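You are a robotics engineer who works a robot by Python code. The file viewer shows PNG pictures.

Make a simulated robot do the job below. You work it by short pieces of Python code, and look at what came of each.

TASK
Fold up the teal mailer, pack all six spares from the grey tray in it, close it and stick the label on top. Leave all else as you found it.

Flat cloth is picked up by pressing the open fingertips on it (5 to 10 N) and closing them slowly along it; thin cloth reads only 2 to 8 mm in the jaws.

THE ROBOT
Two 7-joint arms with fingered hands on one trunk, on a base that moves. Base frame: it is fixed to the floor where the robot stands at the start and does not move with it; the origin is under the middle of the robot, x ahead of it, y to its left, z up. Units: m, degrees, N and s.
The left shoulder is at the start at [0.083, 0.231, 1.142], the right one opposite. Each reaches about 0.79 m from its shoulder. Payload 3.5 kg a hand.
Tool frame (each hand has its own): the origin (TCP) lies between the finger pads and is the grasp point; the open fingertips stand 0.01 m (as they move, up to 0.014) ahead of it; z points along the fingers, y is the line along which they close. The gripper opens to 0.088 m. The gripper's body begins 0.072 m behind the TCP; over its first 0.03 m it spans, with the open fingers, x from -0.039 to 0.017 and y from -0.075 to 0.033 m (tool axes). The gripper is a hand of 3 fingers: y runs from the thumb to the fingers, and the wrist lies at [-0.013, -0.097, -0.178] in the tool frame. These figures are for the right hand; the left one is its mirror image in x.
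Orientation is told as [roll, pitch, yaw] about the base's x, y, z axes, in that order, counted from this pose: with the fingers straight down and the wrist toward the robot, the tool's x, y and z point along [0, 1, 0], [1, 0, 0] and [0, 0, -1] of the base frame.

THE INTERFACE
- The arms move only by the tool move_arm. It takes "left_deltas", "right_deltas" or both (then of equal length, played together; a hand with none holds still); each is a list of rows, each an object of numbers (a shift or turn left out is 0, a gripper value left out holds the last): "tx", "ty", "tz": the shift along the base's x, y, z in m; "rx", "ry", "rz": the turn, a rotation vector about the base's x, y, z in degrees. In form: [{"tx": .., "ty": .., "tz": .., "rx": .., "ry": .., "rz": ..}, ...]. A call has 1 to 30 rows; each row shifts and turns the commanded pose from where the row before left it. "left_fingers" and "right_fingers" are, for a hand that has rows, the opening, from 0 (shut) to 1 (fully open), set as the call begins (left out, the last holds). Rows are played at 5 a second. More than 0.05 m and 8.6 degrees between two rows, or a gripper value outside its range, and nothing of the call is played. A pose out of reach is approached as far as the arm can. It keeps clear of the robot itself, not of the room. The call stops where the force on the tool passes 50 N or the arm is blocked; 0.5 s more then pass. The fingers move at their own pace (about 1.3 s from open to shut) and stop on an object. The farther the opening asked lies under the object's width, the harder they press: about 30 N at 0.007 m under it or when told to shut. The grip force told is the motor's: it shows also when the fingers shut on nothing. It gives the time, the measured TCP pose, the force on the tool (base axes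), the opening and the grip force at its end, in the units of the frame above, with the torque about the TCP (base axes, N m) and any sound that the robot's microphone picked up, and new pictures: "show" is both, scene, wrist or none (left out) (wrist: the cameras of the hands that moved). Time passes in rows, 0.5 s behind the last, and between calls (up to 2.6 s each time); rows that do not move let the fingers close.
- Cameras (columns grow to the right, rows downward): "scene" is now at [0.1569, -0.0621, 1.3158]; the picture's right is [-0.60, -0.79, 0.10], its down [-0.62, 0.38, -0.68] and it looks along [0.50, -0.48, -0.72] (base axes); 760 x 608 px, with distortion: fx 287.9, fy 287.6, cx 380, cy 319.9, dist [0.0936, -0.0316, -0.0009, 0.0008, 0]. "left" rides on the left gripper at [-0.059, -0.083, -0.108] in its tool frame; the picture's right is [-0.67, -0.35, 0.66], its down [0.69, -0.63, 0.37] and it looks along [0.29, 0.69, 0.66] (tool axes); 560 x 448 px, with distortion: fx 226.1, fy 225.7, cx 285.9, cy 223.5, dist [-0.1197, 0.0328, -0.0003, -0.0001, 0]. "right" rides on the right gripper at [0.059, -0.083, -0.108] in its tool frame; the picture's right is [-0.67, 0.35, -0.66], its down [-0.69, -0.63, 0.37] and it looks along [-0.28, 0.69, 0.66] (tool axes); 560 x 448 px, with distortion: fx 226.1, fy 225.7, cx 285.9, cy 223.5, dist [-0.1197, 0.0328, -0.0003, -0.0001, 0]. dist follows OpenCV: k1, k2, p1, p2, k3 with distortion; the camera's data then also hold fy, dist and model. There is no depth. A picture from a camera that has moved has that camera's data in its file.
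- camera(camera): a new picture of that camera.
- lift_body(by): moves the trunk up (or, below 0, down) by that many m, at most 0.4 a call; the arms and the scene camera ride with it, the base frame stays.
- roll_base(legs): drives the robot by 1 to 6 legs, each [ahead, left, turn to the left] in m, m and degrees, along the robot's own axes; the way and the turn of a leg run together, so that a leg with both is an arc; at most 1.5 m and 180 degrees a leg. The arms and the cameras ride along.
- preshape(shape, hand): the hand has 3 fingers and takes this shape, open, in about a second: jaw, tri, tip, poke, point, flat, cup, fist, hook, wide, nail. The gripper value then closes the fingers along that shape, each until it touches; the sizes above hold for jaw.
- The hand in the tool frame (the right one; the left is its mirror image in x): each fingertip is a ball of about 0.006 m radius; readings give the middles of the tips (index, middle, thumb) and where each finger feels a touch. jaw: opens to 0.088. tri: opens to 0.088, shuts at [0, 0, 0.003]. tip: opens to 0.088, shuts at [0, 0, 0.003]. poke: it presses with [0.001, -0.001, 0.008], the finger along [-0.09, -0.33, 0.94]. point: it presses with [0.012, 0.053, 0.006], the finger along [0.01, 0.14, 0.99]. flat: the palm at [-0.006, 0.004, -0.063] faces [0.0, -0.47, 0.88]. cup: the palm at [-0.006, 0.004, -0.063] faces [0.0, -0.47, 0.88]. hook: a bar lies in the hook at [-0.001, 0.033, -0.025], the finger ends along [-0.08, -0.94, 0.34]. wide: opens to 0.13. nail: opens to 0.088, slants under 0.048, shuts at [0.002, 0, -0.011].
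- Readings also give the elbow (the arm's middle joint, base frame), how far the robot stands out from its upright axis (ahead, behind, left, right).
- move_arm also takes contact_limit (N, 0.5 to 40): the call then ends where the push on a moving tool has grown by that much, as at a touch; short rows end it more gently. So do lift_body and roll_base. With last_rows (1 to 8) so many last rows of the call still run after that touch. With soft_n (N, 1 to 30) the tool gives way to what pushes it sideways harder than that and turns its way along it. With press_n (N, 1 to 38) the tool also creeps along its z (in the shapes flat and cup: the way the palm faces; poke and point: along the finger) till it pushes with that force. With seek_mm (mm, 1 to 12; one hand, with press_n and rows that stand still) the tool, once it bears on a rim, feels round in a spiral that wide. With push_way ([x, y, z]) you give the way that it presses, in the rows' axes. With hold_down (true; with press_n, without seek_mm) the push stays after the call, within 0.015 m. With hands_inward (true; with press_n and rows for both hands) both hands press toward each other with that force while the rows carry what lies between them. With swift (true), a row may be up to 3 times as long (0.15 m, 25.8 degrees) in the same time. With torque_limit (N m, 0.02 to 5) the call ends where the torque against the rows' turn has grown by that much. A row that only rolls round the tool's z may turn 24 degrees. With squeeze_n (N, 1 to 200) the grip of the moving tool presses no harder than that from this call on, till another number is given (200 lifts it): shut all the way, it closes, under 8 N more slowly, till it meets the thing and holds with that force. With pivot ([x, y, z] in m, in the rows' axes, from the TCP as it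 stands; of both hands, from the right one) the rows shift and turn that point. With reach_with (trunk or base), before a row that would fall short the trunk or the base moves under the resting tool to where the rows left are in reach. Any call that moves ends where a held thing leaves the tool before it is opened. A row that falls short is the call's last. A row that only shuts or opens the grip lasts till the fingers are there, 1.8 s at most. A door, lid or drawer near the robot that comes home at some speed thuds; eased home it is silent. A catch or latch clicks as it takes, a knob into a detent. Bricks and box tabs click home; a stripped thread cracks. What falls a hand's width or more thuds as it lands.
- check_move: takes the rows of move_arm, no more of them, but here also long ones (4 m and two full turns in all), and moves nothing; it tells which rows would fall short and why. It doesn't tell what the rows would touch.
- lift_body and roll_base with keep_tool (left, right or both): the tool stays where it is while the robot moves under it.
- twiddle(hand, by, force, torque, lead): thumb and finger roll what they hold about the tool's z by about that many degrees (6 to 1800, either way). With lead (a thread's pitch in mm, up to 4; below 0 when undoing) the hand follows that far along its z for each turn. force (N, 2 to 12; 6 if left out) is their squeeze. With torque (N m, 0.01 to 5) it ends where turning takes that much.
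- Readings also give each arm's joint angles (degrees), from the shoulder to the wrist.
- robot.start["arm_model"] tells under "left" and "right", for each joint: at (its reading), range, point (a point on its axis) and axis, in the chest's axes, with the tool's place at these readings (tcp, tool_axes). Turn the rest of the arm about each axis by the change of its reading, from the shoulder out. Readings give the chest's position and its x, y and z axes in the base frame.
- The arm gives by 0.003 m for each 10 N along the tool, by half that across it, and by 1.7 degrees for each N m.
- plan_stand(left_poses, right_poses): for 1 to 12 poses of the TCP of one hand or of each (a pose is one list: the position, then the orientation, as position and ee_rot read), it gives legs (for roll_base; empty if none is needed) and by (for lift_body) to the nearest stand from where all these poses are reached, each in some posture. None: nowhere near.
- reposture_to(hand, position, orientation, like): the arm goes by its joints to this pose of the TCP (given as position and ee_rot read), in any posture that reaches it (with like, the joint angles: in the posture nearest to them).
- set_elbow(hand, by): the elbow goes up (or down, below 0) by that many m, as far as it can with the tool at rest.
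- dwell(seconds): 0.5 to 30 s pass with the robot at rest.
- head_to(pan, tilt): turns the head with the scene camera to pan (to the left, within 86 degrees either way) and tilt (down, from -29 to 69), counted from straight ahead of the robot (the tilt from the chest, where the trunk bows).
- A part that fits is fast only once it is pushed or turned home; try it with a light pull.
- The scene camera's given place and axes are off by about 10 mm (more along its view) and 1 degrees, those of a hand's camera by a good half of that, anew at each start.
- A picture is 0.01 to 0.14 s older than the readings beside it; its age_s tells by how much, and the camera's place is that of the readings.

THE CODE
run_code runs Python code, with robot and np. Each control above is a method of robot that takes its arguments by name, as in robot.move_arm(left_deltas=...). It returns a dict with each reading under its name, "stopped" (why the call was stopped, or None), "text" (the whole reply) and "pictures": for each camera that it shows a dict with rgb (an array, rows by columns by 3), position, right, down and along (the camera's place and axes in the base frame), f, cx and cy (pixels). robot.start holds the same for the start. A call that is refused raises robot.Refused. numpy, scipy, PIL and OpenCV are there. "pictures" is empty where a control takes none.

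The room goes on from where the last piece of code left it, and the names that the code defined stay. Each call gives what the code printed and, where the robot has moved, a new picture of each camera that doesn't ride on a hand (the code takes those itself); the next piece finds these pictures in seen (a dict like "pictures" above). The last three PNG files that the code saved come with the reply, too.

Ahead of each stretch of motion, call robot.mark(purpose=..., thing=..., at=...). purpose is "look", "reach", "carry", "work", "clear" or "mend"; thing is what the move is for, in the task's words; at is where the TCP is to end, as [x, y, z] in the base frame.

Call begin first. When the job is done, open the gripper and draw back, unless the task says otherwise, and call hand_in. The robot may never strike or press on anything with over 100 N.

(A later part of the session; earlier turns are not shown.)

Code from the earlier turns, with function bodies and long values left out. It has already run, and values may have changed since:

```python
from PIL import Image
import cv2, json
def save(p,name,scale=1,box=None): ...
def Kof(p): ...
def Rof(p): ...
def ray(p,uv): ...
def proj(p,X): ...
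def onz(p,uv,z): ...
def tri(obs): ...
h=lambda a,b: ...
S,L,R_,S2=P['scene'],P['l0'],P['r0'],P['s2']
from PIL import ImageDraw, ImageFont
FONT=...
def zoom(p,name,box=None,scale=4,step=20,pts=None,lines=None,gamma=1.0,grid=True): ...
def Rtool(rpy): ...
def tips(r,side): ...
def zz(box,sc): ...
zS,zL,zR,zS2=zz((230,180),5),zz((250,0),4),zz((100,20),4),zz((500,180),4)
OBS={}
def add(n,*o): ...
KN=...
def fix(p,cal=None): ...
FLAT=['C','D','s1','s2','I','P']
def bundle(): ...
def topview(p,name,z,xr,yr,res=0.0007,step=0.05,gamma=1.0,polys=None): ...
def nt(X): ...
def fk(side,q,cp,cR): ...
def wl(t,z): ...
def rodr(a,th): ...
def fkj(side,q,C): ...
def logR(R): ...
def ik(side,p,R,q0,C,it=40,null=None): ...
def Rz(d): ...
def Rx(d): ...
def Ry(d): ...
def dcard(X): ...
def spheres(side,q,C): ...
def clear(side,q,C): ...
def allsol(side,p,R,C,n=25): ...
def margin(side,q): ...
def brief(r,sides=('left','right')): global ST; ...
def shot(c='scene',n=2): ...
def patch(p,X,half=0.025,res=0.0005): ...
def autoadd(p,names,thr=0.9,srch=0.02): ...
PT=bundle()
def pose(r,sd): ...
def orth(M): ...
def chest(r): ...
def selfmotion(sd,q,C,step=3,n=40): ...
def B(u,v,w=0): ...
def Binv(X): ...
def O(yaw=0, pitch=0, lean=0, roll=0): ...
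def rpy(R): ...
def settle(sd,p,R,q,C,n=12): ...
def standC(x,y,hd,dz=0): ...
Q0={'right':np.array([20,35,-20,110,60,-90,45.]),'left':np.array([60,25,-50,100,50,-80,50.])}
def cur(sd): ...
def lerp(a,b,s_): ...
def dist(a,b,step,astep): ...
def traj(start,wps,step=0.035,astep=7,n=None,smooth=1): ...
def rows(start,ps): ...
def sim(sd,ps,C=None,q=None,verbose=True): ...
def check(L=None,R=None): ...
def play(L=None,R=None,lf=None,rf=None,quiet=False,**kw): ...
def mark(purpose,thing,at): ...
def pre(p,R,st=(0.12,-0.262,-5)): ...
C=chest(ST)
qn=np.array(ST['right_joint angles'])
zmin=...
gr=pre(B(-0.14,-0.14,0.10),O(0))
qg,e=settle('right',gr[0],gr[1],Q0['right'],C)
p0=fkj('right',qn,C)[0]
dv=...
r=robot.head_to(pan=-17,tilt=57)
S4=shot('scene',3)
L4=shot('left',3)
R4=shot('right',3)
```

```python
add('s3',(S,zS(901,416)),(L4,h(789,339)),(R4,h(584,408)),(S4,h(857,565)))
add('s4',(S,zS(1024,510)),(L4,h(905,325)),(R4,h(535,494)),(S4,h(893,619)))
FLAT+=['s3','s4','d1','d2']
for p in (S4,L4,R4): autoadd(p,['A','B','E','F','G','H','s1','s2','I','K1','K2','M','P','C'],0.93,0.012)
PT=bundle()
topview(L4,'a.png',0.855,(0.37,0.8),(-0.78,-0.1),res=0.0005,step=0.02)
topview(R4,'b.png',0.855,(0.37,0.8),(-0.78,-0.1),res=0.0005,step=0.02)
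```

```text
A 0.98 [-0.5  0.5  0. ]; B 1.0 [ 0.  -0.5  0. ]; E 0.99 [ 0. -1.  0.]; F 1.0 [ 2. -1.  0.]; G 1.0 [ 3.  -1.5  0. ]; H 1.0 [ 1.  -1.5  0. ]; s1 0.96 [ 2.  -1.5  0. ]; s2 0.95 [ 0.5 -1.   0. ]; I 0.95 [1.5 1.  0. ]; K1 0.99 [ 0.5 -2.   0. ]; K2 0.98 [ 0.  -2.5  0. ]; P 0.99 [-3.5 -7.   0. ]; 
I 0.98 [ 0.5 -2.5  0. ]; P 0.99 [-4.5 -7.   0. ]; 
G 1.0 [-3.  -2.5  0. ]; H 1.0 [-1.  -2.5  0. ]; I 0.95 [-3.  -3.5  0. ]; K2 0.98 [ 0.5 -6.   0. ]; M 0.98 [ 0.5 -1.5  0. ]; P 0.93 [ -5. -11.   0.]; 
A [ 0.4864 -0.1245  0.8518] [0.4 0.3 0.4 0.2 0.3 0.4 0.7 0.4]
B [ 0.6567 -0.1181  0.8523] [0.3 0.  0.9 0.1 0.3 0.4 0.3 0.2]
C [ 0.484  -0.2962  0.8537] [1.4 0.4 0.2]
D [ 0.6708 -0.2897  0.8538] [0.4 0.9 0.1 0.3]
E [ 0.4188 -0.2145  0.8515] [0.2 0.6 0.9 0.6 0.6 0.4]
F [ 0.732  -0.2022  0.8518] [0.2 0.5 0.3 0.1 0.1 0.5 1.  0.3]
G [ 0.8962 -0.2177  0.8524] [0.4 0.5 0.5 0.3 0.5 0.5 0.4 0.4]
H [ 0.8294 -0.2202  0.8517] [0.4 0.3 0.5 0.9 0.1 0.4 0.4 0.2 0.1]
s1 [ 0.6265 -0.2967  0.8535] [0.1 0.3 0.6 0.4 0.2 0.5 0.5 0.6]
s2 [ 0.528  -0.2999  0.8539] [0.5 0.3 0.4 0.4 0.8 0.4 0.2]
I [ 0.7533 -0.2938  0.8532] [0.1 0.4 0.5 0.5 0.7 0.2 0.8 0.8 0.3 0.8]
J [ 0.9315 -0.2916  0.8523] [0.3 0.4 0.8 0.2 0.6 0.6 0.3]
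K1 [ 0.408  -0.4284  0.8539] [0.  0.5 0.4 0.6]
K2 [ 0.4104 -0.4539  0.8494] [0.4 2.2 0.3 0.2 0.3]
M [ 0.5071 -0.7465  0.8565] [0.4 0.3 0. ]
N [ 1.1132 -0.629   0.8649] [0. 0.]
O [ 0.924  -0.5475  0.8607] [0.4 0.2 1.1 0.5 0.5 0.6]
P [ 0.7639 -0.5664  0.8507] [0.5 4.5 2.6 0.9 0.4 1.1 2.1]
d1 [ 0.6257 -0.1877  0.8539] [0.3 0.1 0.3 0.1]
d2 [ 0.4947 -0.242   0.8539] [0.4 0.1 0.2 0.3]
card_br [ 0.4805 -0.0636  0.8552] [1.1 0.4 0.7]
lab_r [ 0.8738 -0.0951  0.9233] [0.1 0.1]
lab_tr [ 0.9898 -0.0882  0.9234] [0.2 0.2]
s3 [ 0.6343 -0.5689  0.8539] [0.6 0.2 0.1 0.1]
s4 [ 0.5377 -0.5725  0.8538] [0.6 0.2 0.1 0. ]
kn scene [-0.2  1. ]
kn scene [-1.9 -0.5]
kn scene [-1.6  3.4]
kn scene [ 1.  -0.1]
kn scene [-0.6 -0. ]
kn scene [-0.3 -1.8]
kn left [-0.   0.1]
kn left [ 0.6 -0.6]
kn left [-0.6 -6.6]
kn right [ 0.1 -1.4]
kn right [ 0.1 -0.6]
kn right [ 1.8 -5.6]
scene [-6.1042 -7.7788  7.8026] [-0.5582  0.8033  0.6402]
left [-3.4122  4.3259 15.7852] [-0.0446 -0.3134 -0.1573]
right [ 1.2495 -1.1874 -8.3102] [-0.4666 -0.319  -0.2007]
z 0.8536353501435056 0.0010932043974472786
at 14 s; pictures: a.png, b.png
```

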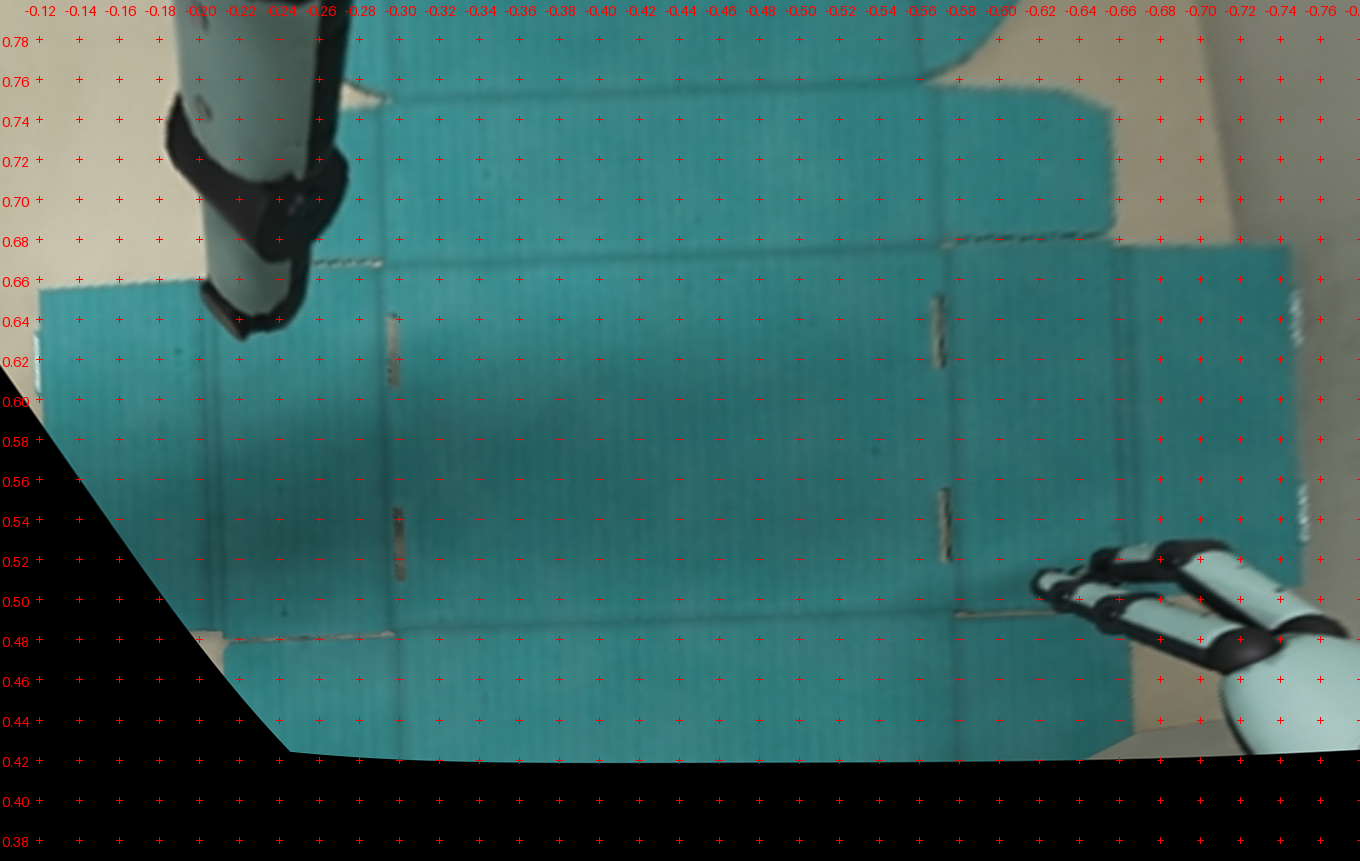

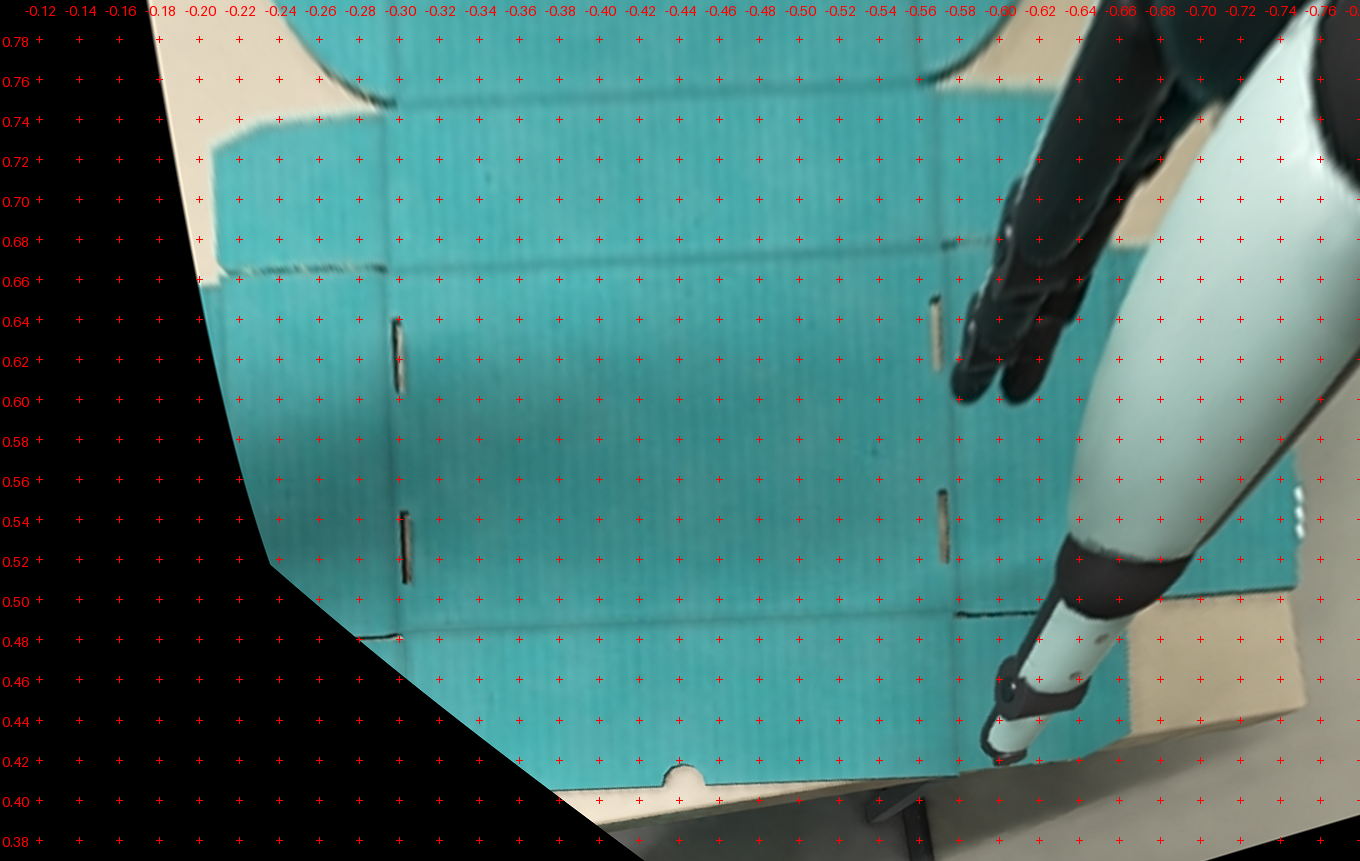

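```python
BX=dict(c=np.array([0.5816,-0.4345,0.8536]),psi=1.85)
class Abort(Exception): pass
def safe(L=None,R=None,lim=0.012):
    kw={}
    for sd,T in (('left',L),('right',R)):
        if T:
            C=chest(ST); q=np.array(ST[sd+'_joint angles'],float); worst={}; em=0; mg=999
            for p,Rr in T:
                q,e=settle(sd,p,Rr,q,C,1); em=max(em,e); mg=min(mg,margin(sd,q))
                for k,v in clear(sd,q,C).items(): worst[k]=round(float(min(worst.get(k,9),v)),3)
            print('sim',sd,len(T),'rows err %.3f margin %.0f'%(em,mg),worst,q.round(0),fkj(sd,q,C)[2][3].round(2))
            if min(worst.values())<lim: raise Abort('clearance '+sd)
            kw[sd+'_deltas']=rows(cur(sd),T)[:30]
    n=max(len(v) for v in kw.values())
    for k in kw: kw[k]+=[{'tx':0.0}]*(n-len(kw[k]))
    t=robot.check_move(**kw)['text']
    if 'every row is in reach' not in t: print(t[:700]); raise Abort('check')
def go(L=None,R=None,lim=0.012,**kw):
    safe(L,R,lim); return play(L,R,**kw)
gr=(B(-0.168,-0.035,0.03),O(0)); gl=(B(0.0,0.065,0.016),O(-60))
TL=traj(cur('left'),[(B(0,0.075,0.08),O(-57)),gl],n=10); TR=traj(cur('right'),[gr],n=10)
safe(TL,TR)
mark('reach','teal mailer',gr[0])
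r=robot.preshape(shape='nail',hand='right'); brief(r,['right']); print(r['right_fingertips'])
r=go(TL,TR,rf=0.5); print(r['right_fingertips'])
mark('work','teal mailer',B(0,0.065,0.009))
r=robot.move_arm(left_deltas=[{'tz':-0.004},{'tz':0},{'tz':0},{'tz':0}],press_n=9,hold_down=True); brief(r); print(r['left_fingertips'],tips(r,'left'))
R5=shot('right',3); L5=shot('left',3)
zoom(R5,'a.png',None,2,step=50,pts=proj(fix(R5),tips(r,'right'))); zoom(L5,'b.png',None,2,step=50,pts=proj(fix(L5),tips(r,'right')))
```

```text
sim left 10 rows err 0.000 margin 34 {'wall': 0.38, 'card': 0.09, 'table': 0.061, 'back': 0.483} [ 53.  11. -67.  68.  57. -53.  29.] [ 0.42 -0.03  1.11]
sim right 10 rows err 0.000 margin 12 {'wall': 0.042, 'card': 0.39, 'table': 0.077, 'back': 0.652} [ -1.  48. -38. 130.  29. -80.  73.] [ 0.11 -0.69  1.07]
t 14.5 stopped: None
  right [0.4494, -0.5511, 0.9549] [0.0, 0.1, 2.0] F [-0.2, 0.3, -1.1] T [0.0, -0.04, 0.01] gap 0.0881 0.1 nail
    q [4.2, 67.4, -27.3, 132.3, 50.2, -73.7, 70.6] elb [0.1311, -0.751, 1.1579] {'wall': 0.037, 'card': 0.473, 'table': 0.149, 'back': 0.651}
[[-0.0002, 0.0487, 0.0021], [-0.0081, -0.0027, -0.0365], [-0.0002, -0.0498, 0.0009]]
sim left 10 rows err 0.000 margin 34 {'wall': 0.38, 'card': 0.09, 'table': 0.061, 'back': 0.483} [ 53.  11. -67.  68.  57. -53.  28.] [ 0.42 -0.03  1.11]
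sim right 10 rows err 0.000 margin 12 {'wall': 0.042, 'card': 0.39, 'table': 0.077, 'back': 0.652} [ -1.  48. -38. 130.  29. -80.  73.] [ 0.11 -0.69  1.07]
t 17.7 stopped: None
  left [0.5795, -0.3711, 0.8686] [0.0, 0.1, -58.1] F [0.4, -0.1, 0.1] T [-0.03, 0.0, -0.02] gap 0.0876 0.1 jaw
    q [70.4, 14.2, -93.5, 68.5, 61.8, -35.6, 45.5] elb [0.4573, -0.0385, 1.1812] {'wall': 0.378, 'card': 0.111, 'table': 0.061, 'back': 0.485}
  right [0.4151, -0.4758, 0.8828] [0.0, 0.1, 2.0] F [0.8, 0.3, 0.2] T [0.0, 0.02, -0.01] gap 0.0434 0.0 nail
    q [0.0, 49.9, -39.2, 130.4, 29.5, -79.6, 74.5] elb [0.1142, -0.6953, 1.0794] {'wall': 0.095, 'card': 0.392, 'table': 0.079, 'back': 0.672}
  >> left joints allow a turn about the tool's z of: [0.0, -90.0]
  >> right joints allow a turn about the tool's z of: [80.0, -310.0]
    box left [-0.0001  0.0634  0.015 ] miss mm [-0.  -1.6 -1. ]
    box right [-0.1677 -0.0359  0.0292] miss mm [ 0.3 -0.9 -0.8]
[[0.0001, 0.0288, -0.01], [-0.0081, -0.0032, -0.0405], [-0.0005, -0.0294, -0.0111]]
t 18.6 stopped: None
  left [0.5799, -0.3708, 0.8606] [0.2, -0.7, -58.0] F [-1.7, 1.5, 9.8] T [-0.36, -0.29, -0.01] gap 0.087 0.0 jaw
    q [69.2, 13.6, -93.4, 66.9, 60.3, -34.1, 44.8] elb [0.4493, -0.0389, 1.1725] {'wall': 0.382, 'card': 0.111, 'table': 0.054, 'back': 0.485}
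  right [0.4146, -0.4762, 0.8835] [0.0, 0.1, 2.0] F [0.9, -1.0, 1.1] T [0.02, 0.01, 0.0] gap 0.0434 0.1 nail
    q [0.1, 49.9, -39.2, 130.2, 29.6, -79.4, 74.4] elb [0.1171, -0.6975, 1.079] {'wall': 0.098, 'card': 0.39, 'table': 0.079, 'back': 0.673}
  >> left_mean force: [-0.75, 1.1, 7.44]
  >> left_still pressing with: 9
  >> left_touch: [-, [0.0081, 0.0524, 0.009], -]
  >> right_mean force: [-0.28, -0.08, -0.19]
  >> left joints allow a turn about the tool's z of: [0.0, -80.0]
[[-0.0048, 0.0486, 0.0017], [0.0093, 0.0485, 0.0034], [0.0002, -0.0503, 0.0014]] [[ 0.6016 -0.4146  0.8595]
 [ 0.6135 -0.407   0.8578]
 [ 0.5534 -0.3281  0.8586]]
at 19 s; pictures: scene, a.png, b.png
```

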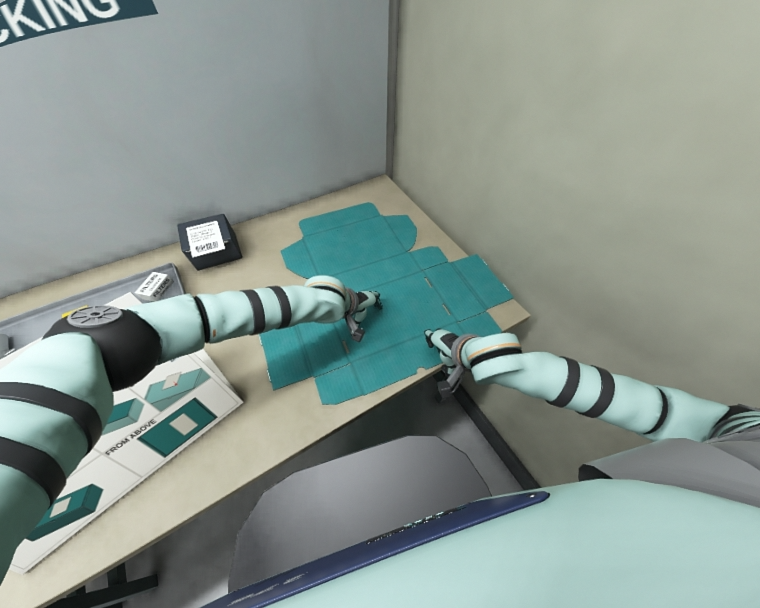

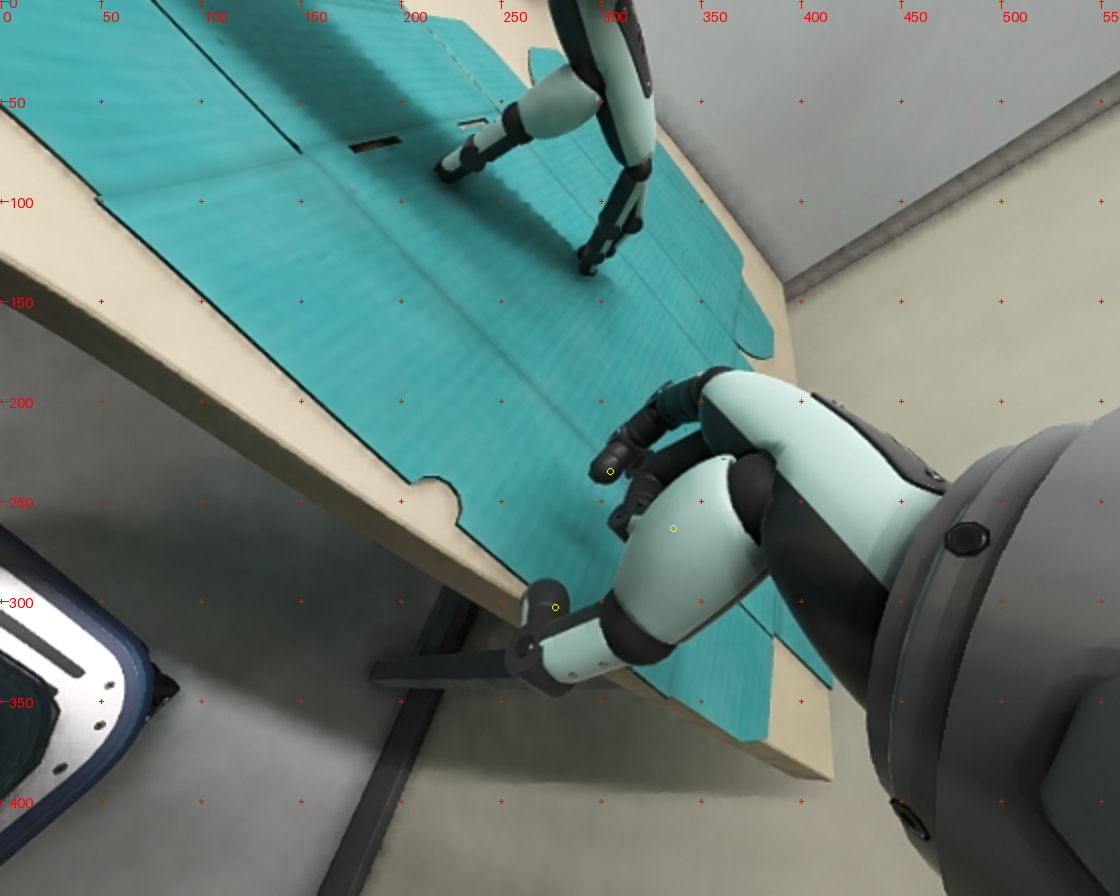

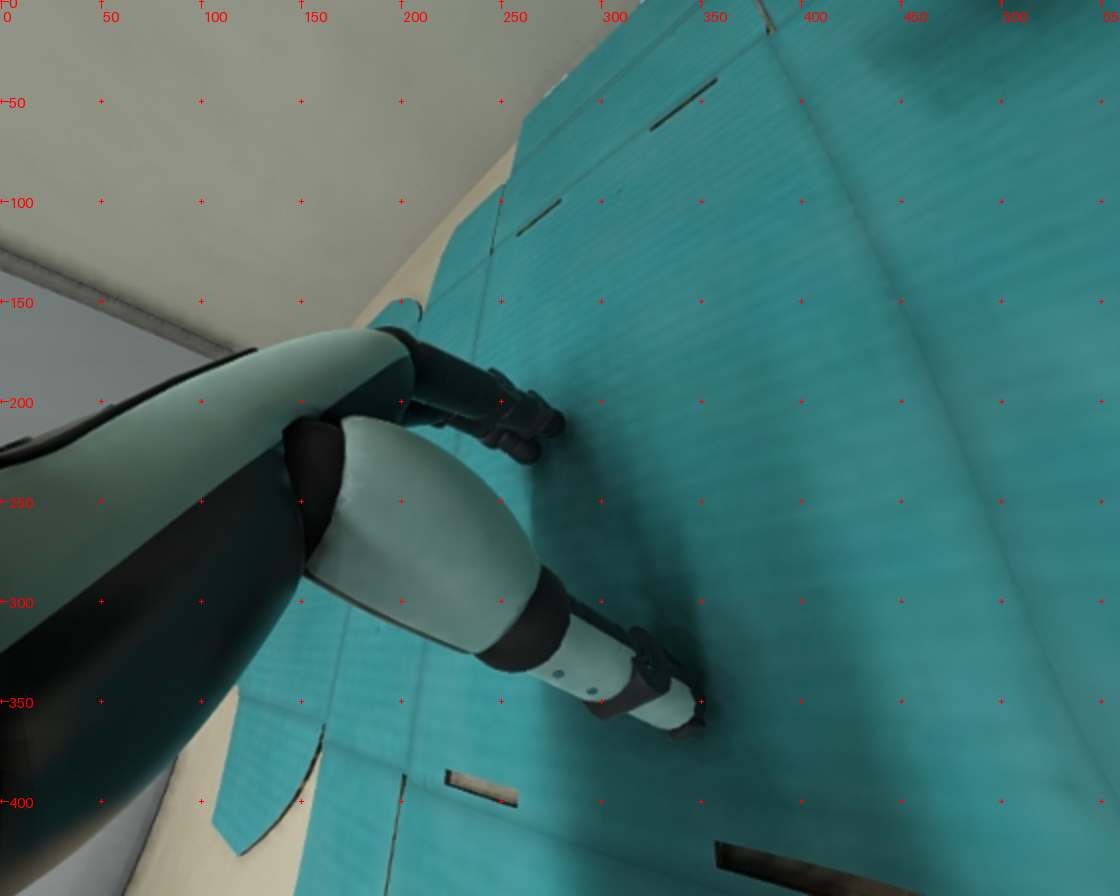

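```python
ZT=0.8522
OBS['P']=[o for o in OBS['P'] if o[0] in (S,S4,L4,R4)]; OBS.pop('O'); OBS.pop('N'); OBS['K2']=OBS['K2'][:1]+OBS['K2'][2:]
zR5=h
add('s2',(R5,h(375,145))); add('s1',(R5,h(473,123))); add('C',(R5,h(302,152)),(L4,h(946,708)))
add('s3',(L5,h(539,218))); add('s4',(L5,h(684,104))); add('s1',(L5,h(481,789)))
r5=r
KN+=[(R5,h(445,171),tips(r5,'left')[2],1.5),(R5,h(586,258),tips(r5,'left')[0],2)]
PT=bundle()
sl=np.array([PT[k] for k in ('s1','s2','s3','s4')]); BX['c']=np.r_[sl.mean(0)[:2],0.852]; BX['psi']=np.degrees(np.arctan2(sl[2,0]+sl[3,0]-sl[0,0]-sl[1,0],sl[0,1]+sl[1,1]-sl[2,1]-sl[3,1])); print(BX)
for k,v in PT.items(): print(k,Binv(v).round(4),end='; ')
def boxview(p,name,w,ur,vr,res=0.0005,step=0.02,gamma=1.0,pts=None):
    p=fix(p); us=np.arange(ur[1],ur[0],-res); vs=np.arange(vr[1],vr[0],-res); V,U=np.meshgrid(vs,us)
    X=BX['c']+np.stack([U.ravel(),V.ravel(),np.full(U.size,w)],1)@Rz(BX['psi']).T
    uv=np.nan_to_num(proj(p,X),nan=-10).astype(np.float32).reshape(U.shape+(2,))
    a=cv2.remap(p['rgb'],uv[...,0],uv[...,1],cv2.INTER_CUBIC)
    if gamma!=1: a=(255*(a/255.)**gamma).astype(np.uint8)
    im=Image.fromarray(a); d=ImageDraw.Draw(im); T=lambda x,y:((vr[1]-y)/res,(ur[1]-x)/res)
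    for x in np.arange(np.ceil(ur[0]/step)*step,ur[1],step):
        d.text((2,T(x,0)[1]-7),'%d'%round(x*1000),fill=(255,0,0),font=FONT)
        for y in np.arange(np.ceil(vr[0]/step)*step,vr[1],step):
            u,v=T(x,y); d.line([(u-2,v),(u+2,v)],fill=(255,0,0)); d.line([(u,v-2),(u,v+2)],fill=(255,0,0))
    for y in np.arange(np.ceil(vr[0]/step)*step,vr[1],step): d.text((T(0,y)[0]-12,2),'%d'%round(y*1000),fill=(255,0,0),font=FONT)
    for q in pts if pts is not None else []:
        u,v=T(q[0],q[1]); d.ellipse([u-3,v-3,u+3,v+3],outline=(255,255,0))
    im.save(name)
boxview(R5,'a.png',0,(-0.22,-0.05),(-0.15,0.16),res=0.00025,step=0.01)
boxview(L4,'b.png',0,(-0.18,0.3),(-0.33,0.33),res=0.0005)
zoom(R5,'c.png',(230,190,360,360),6,pts=proj(fix(R5),tips(r5,'right')),gamma=0.6)
```

```text
Traceback (most recent call last):
  File "code24", line 3, in <module>
    OBS['P']=[o for o in OBS['P'] if o[0] in (S,S4,L4,R4)]; OBS.pop('O'); OBS.pop('N'); OBS['K2']=OBS['K2'][:1]+OBS['K2'][2:]
                                     ^^^^^^^^^^^^^^^^^^^^
ValueError: The truth value of an array with more than one element is ambiguous. Use a.any() or a.all()
at 19 s; pictures: none, as the robot has not moved
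```

```python
OBS['P']=[o for o in OBS['P'] if any(o[0] is k for k in (S,S4,L4,R4))]; OBS.pop('O'); OBS.pop('N'); OBS['K2']=OBS['K2'][:1]+OBS['K2'][2:]
add('s2',(R5,h(375,145))); add('s1',(R5,h(473,123))); add('C',(R5,h(302,152)),(L4,h(946,708)))
add('s3',(L5,h(539,218))); add('s4',(L5,h(684,104))); add('s1',(L5,h(481,789)))
r5=r
KN+=[(R5,h(445,171),tips(r5,'left')[2],1.5),(R5,h(586,258),tips(r5,'left')[0],2)]
PT=bundle()
sl=np.array([PT[k] for k in ('s1','s2','s3','s4')]); BX['c']=np.r_[sl.mean(0)[:2],0.852]; BX['psi']=np.degrees(np.arctan2(sl[2,0]+sl[3,0]-sl[0,0]-sl[1,0],sl[0,1]+sl[1,1]-sl[2,1]-sl[3,1])); print(BX)
for k,v in PT.items(): print(k,Binv(v).round(4),end='; ')
def boxview(p,name,w,ur,vr,res=0.0005,step=0.02,gamma=1.0,pts=None):
    p=fix(p); us=np.arange(ur[1],ur[0],-res); vs=np.arange(vr[1],vr[0],-res); V,U=np.meshgrid(vs,us)
    X=BX['c']+np.stack([U.ravel(),V.ravel(),np.full(U.size,w)],1)@Rz(BX['psi']).T
    uv=np.nan_to_num(proj(p,X),nan=-10).astype(np.float32).reshape(U.shape+(2,))
    a=cv2.remap(p['rgb'],uv[...,0],uv[...,1],cv2.INTER_CUBIC)
    if gamma!=1: a=(255*(a/255.)**gamma).astype(np.uint8)
    im=Image.fromarray(a); d=ImageDraw.Draw(im); T=lambda x,y:((vr[1]-y)/res,(ur[1]-x)/res)
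    for x in np.arange(np.ceil(ur[0]/step)*step,ur[1],step):
        d.text((2,T(x,0)[1]-7),'%d'%round(x*1000),fill=(255,0,0),font=FONT)
        for y in np.arange(np.ceil(vr[0]/step)*step,vr[1],step):
            u,v=T(x,y); d.line([(u-2,v),(u+2,v)],fill=(255,0,0)); d.line([(u,v-2),(u,v+2)],fill=(255,0,0))
    for y in np.arange(np.ceil(vr[0]/step)*step,vr[1],step): d.text((T(0,y)[0]-12,2),'%d'%round(y*1000),fill=(255,0,0),font=FONT)
    for q in pts if pts is not None else []:
        u,v=T(q[0],q[1]); d.ellipse([u-3,v-3,u+3,v+3],outline=(255,255,0))
    im.save(name)
boxview(R5,'a.png',0,(-0.22,-0.05),(-0.15,0.16),res=0.00025,step=0.01)
boxview(L4,'b.png',0,(-0.18,0.3),(-0.33,0.33),res=0.0005)
zoom(R5,'c.png',(230,190,360,360),6,pts=proj(fix(R5),tips(r5,'right')),gamma=0.6)
```

```text
A [ 0.4866 -0.124   0.8516] [0.5 0.1 0.6 0.2 0.3 0.6 0.7 0.4]
B [ 0.657  -0.1175  0.8518] [0.2 0.1 1.  0.2 0.3 0.4 0.3 0.2]
C [ 0.4852 -0.2968  0.8519] [1.4 1.  0.3 0.8 1.7]
D [ 0.6716 -0.2895  0.8526] [0.3 0.8 0.2 0.2]
E [ 0.419  -0.2141  0.8513] [0.3 0.7 1.1 0.6 0.5 0.4]
F [ 0.7325 -0.2017  0.851 ] [0.1 0.5 0.3 0.1 0.2 0.6 1.1 0.3]
G [ 0.8967 -0.2171  0.8514] [0.2 0.5 0.5 0.3 0.6 0.6 0.4 0.3]
H [ 0.8299 -0.2197  0.8508] [0.5 0.2 0.5 0.9 0.1 0.4 0.6 0.2 0.1]
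s1 [ 0.6269 -0.2964  0.8519] [0.3 0.2 0.8 0.3 0.4 0.8 0.3 0.7 0.9 0.5]
s2 [ 0.5288 -0.3     0.8521] [0.6 0.1 1.1 0.5 0.7 0.4 0.2 0.8]
I [ 0.7542 -0.2934  0.8521] [0.1 0.4 0.5 0.6 0.6 0.3 1.  0.9 0.6 0.5]
J [ 0.9321 -0.291   0.8511] [0.2 0.4 0.8 0.1 0.6 0.6 0.3]
K1 [ 0.4081 -0.4281  0.8538] [0.1 0.5 0.6 0.5]
K2 [ 0.4106 -0.4539  0.849 ] [0.3 0.5 0.1 0.1]
M [ 0.5086 -0.748   0.855 ] [0.3 0.3 0.1]
P [ 0.7615 -0.5672  0.8519] [0.5 0.6 0.4 1.3]
d1 [ 0.6265 -0.1873  0.8528] [0.3 0.2 0.5 0.2]
d2 [ 0.4954 -0.2418  0.853 ] [0.4 0.1 0.5 0.4]
card_br [ 0.4812 -0.0634  0.8538] [1.  0.4 0.7]
lab_r [ 0.875  -0.0946  0.922 ] [0.1 0.1]
lab_tr [ 0.9907 -0.0877  0.9223] [0.2 0.2]
s3 [ 0.6359 -0.5691  0.8524] [0.5 0.5 0.2 0.3 0.3]
s4 [ 0.5391 -0.5729  0.8525] [0.5 0.5 0.  0.3 0.3]
kn scene [0.1 0.9]
kn scene [-1.5 -0.6]
kn scene [-1.8  3.3]
kn scene [ 1.8 -0.4]
kn scene [ 0.1 -0.3]
kn scene [ 0.5 -1.9]
kn left [-0.2  1.1]
kn left [0.4 0.4]
kn left [-0.5 -4.1]
kn right [-0.3 -0.9]
kn right [-0.2 -0. ]
kn right [ 0.7 -4.6]
kn right [ 2.2 -0.4]
kn right [0.6 4.3]
scene [-6.1146 -7.862   8.2949] [-0.53    0.8402  0.6468]
left [-3.1348  3.181  16.4776] [ 0.0887 -0.2562 -0.239 ]
right [ 2.0872 -1.846  -8.0753] [-0.3999 -0.1654 -0.1661]
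z 0.8522826290017141 0.0004429885960472353
{'c': array([ 0.5827, -0.4346,  0.852 ]), 'psi': np.float64(2.016892021639462)}
A [-0.0851  0.3138 -0.0004]; B [ 0.0854  0.3143 -0.0002]; C [-0.0926  0.1412 -0.0001]; D [0.094  0.1419 0.0006]; E [-0.1559  0.2261 -0.0007]; F [ 0.1579  0.2275 -0.001 ]; G [ 0.3215  0.2063 -0.0006]; H [ 0.2546  0.2061 -0.0012]; s1 [ 0.0491  0.1366 -0.0001]; s2 [-0.0491  0.1364  0.0001]; I [0.1764 0.1351 0.0001]; J [ 0.3542  0.1312 -0.0009]; K1 [-0.1743  0.0127  0.0018]; K2 [-0.1727 -0.0132 -0.003 ]; M [-0.0851 -0.3106  0.003 ]; P [ 0.1741 -0.1388 -0.0001]; d1 [0.0524 0.2456 0.0008]; d2 [-0.0805  0.1958  0.001 ]; card_br [-0.0883  0.3746  0.0018]; lab_r [0.3041 0.3295 0.07  ]; lab_tr [0.42   0.3324 0.0703]; s3 [ 0.0485 -0.1363  0.0004]; s4 [-0.0485 -0.1367  0.0005];
at 19 s; pictures: a.png, b.png, c.png
```

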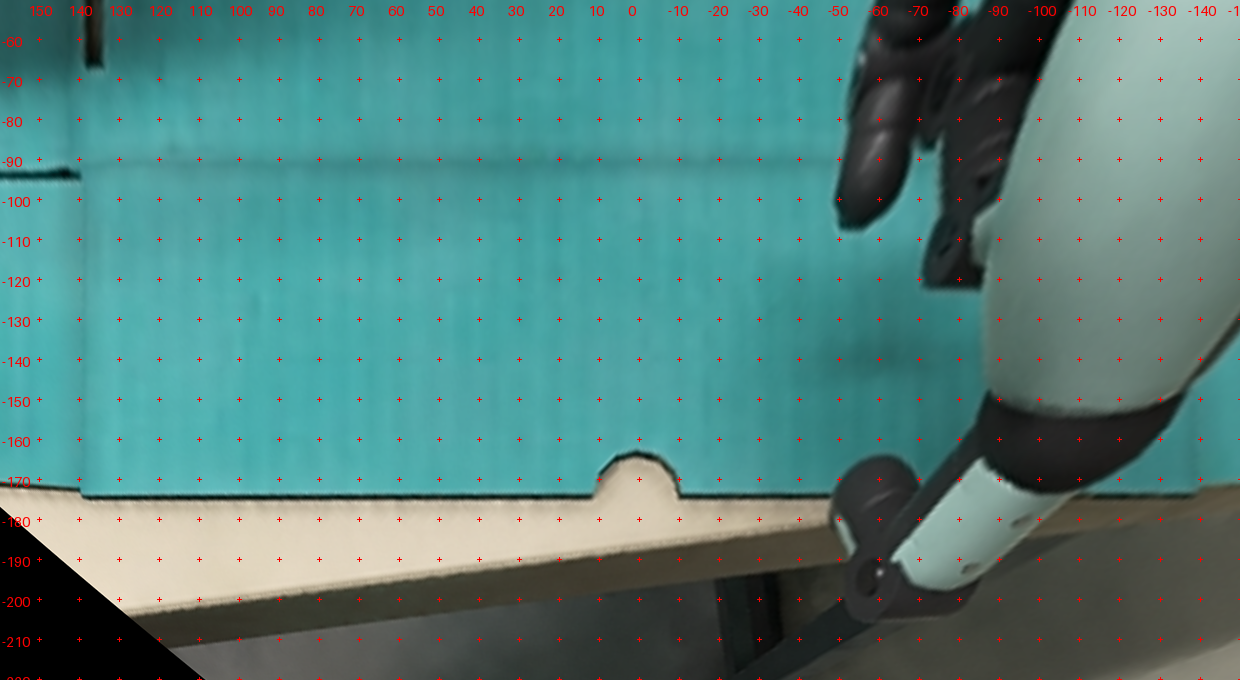

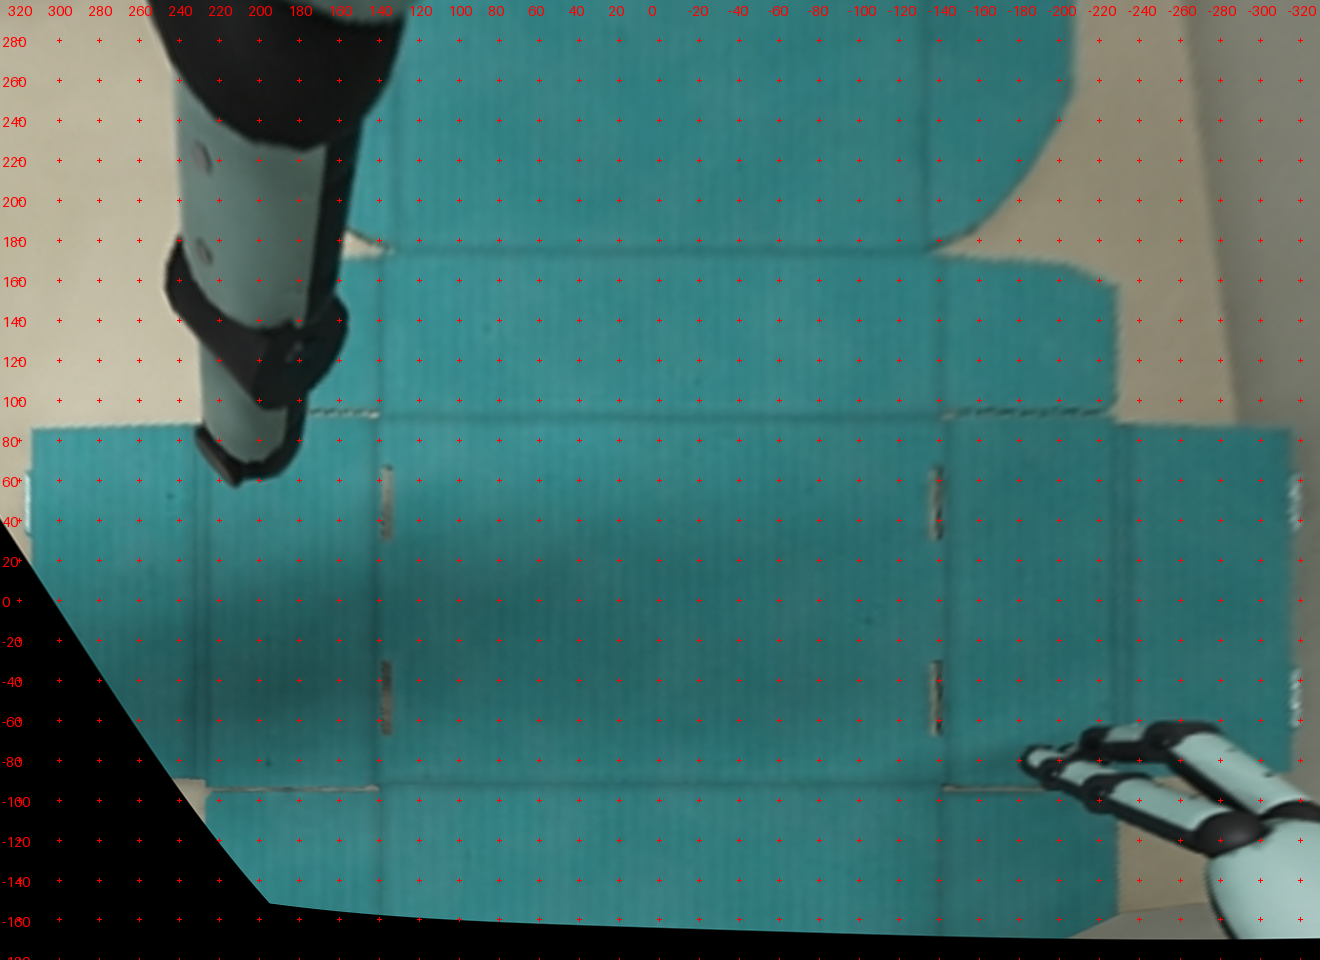

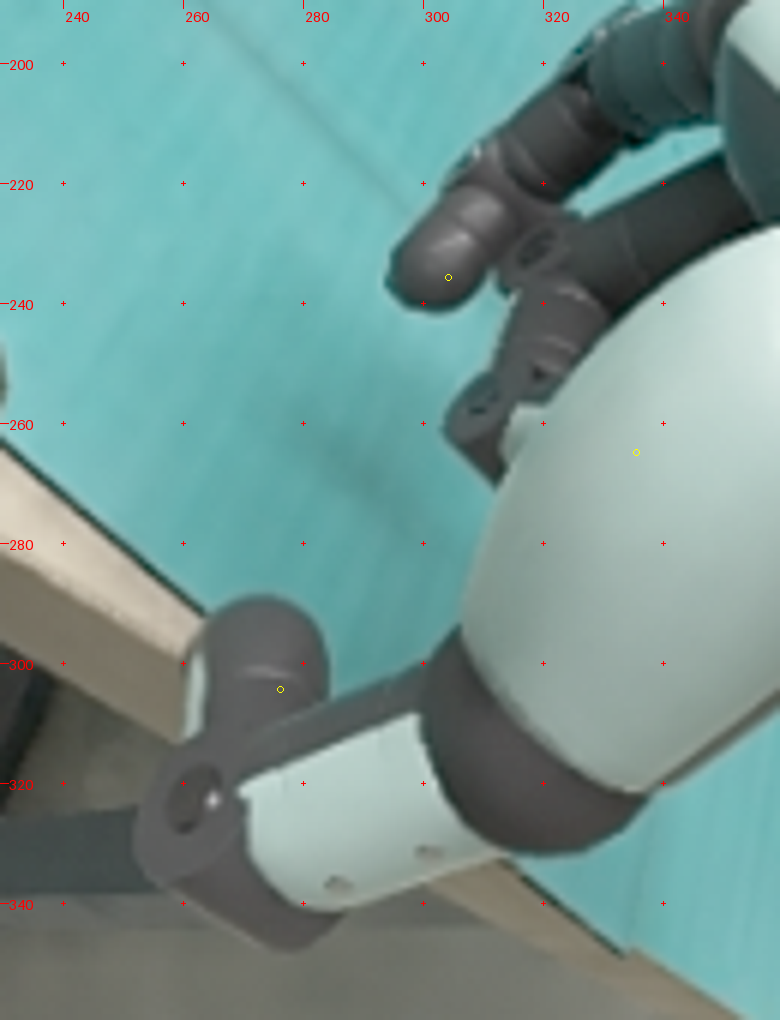

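```python
NT=np.array([0,-0.0217,-0.004])   # thumb nail tip in the tool frame (estimate)
def at(tool_pt,X,R): return (np.array(X)-R@np.array(tool_pt),R)
def tipbox(r,sd): 
    return Binv(tips(r,sd)).round(4).tolist()
Rn=O(0,pitch=8)
mark('reach','front wall of the teal mailer',at(NT,B(-0.177,-0.02,-0.003),Rn)[0])
r=go(R=traj(cur('right'),[at(NT,B(-0.177,-0.02,0.006),Rn)],step=0.015,astep=4),quiet=True)
r=go(R=traj(cur('right'),[at(NT,B(-0.177,-0.02,-0.008),Rn)],step=0.002),contact_limit=2)
print(tipbox(r,'right'),r['right_fingertips'])
p=shot('right',2); zoom(p,'a.png',(180,180,380,380),5,gamma=0.7)
```

```text
sim right 3 rows err 0.000 margin 16 {'wall': 0.107, 'card': 0.366, 'table': 0.045, 'back': 0.666} [ -4.  43. -40. 123.  12. -67.  71.] [ 0.09 -0.66  1.05]
t 20.1 stopped: None
  >> left_still pressing with: 9
  >> left_touch: [-, [0.0084, 0.0519, 0.0103], -]
  >> right joints allow a turn about the tool's z of: [70.0, -300.0]
sim right 8 rows err 0.000 margin 21 {'wall': 0.124, 'card': 0.362, 'table': 0.031, 'back': 0.666} [ -6.  40. -38. 121.  10. -64.  67.] [ 0.08 -0.65  1.04]
t 21.8 stopped: stopped in row 6 (right hand): the force on the tool changed by as much as was asked; the commanded pose now lies on the row's line, as far along as the tool got
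  right [0.4284, -0.4601, 0.8494] [0.0, -8.0, 2.1] F [-0.2, 0.8, -0.1] T [-0.03, -0.01, -0.03] gap 0.0437 0.1 nail
    q [-2.6, 44.2, -42.8, 122.6, 10.1, -66.9, 74.2] elb [0.1002, -0.6716, 1.0571] {'wall': 0.124, 'card': 0.362, 'table': 0.04, 'back': 0.667}
  >> left_still pressing with: 9
  >> left_touch: [-, [0.008, 0.054, 0.0101], -]
  >> right_touch: [-, -, [-0.0016, -0.0272, -0.004]]
  >> right joints allow a turn about the tool's z of: [70.0, -300.0]
  >> stopped in row 6 (right hand): the force on the tool changed by as much as was asked; the commanded pose now lies on the row's line, as far along as the tool got
    box right [-0.1551 -0.02   -0.0026] miss mm [-0.1 -0.   6.3]
[[-0.128, -0.0199, 0.0113], [-0.1639, -0.0282, 0.0371], [-0.1858, -0.0206, 0.0043]] [[0.0001, 0.0288, -0.01], [-0.0081, -0.0032, -0.0405], [-0.0005, -0.0294, -0.0111]]
at 22 s; pictures: scene, a.png
```

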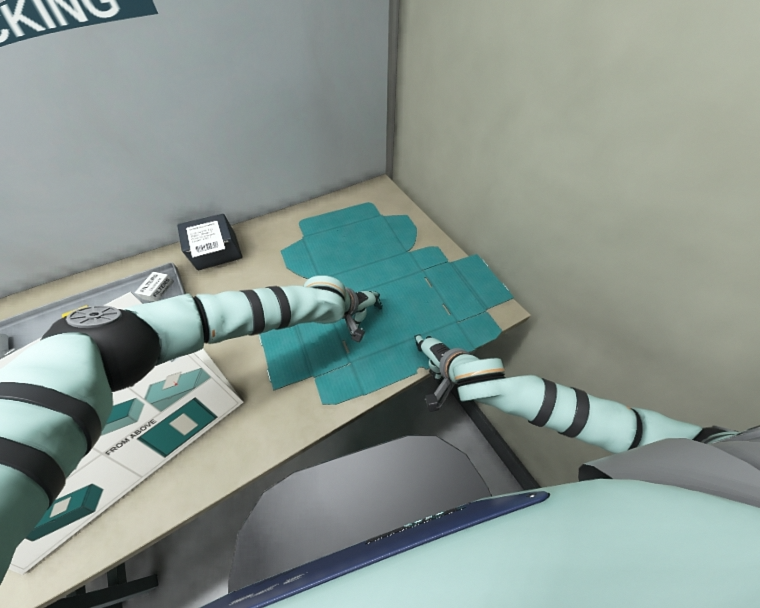

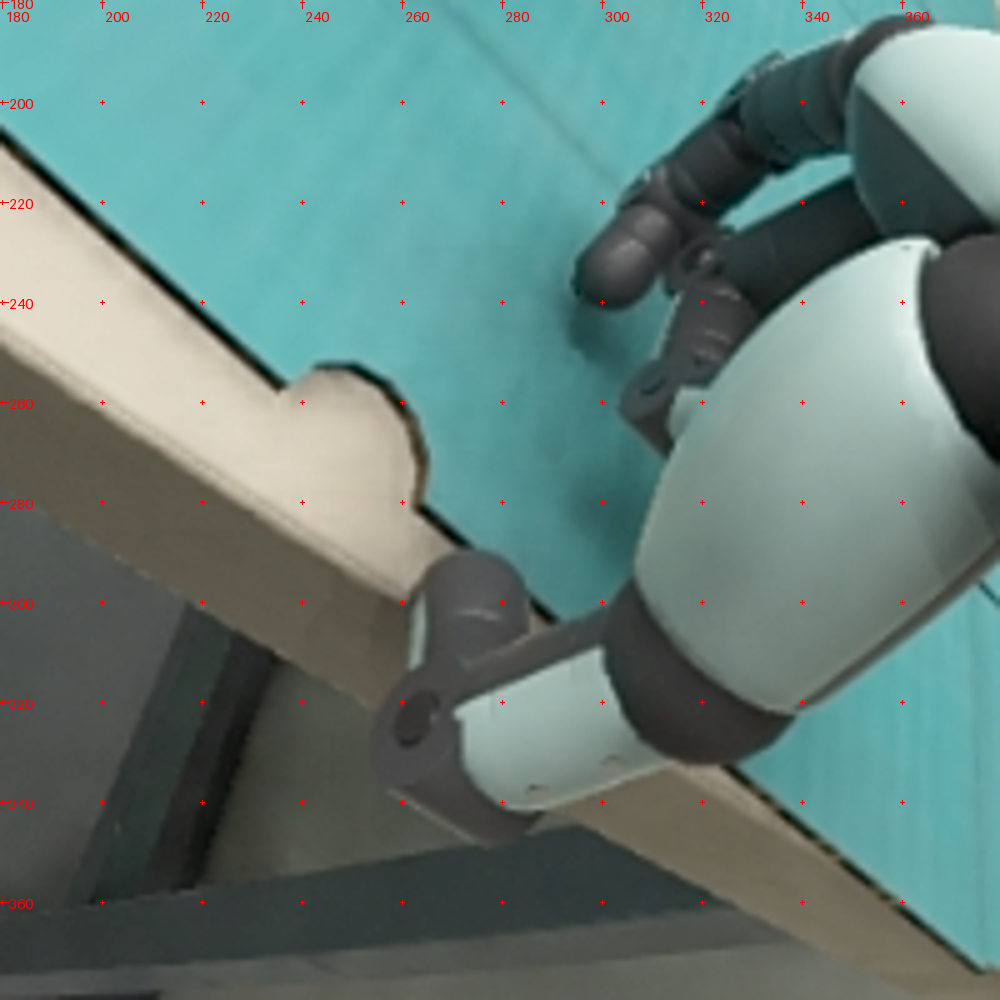

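```python
p0,Rr=cur('right'); du=Rz(BX['psi'])@np.array([1,0,0]); dv=Rz(BX['psi'])@np.array([0,1,0]); dw=np.array([0,0,1.])
mark('work','front wall of the teal mailer',p0+0.01*du)
r=go(R=traj(cur('right'),[(p0+0.010*du,Rr)],step=0.002),press_n=2,push_way=[0,0,-1])
print(tipbox(r,'right'),r['right_fingertips'],r['left_force'])
p=shot('right',2); zoom(p,'a.png',(100,100,380,380),4,gamma=0.7)
```

```text
sim right 5 rows err 0.000 margin 22 {'wall': 0.126, 'card': 0.36, 'table': 0.036, 'back': 0.657} [ -4.  41. -39. 121.  12. -65.  68.] [ 0.1  -0.66  1.05]
t 23.3 stopped: None
  right [0.4379, -0.459, 0.8493] [0.0, -7.7, 1.9] F [-6.3, -0.5, 4.4] T [0.03, 0.06, -0.01] gap 0.045 0.0 nail
    q [-1.2, 43.7, -42.6, 121.5, 11.5, -67.1, 73.5] elb [0.1099, -0.6705, 1.0542] {'wall': 0.123, 'card': 0.36, 'table': 0.038, 'back': 0.66}
  >> left_still pressing with: 9
  >> left_touch: [-, [0.0075, 0.0564, 0.0091], [-0.0001, -0.0504, 0.0076]]
  >> right_touch: [-, -, [-0.0009, -0.0262, -0.0059]]
  >> right joints allow a turn about the tool's z of: [70.0, -300.0]
    box right [-0.1456 -0.0193 -0.0027] miss mm [-0.5  0.7 -0.1]
[[-0.1184, -0.0192, 0.0111], [-0.1542, -0.0274, 0.037], [-0.1762, -0.0197, 0.0044]] [[0.0001, 0.0288, -0.01], [-0.0081, -0.0032, -0.0405], [-0.0005, -0.0294, -0.0111]] [-0.5, 1.0, 6.8]
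at 23 s; pictures: scene, a.png
```

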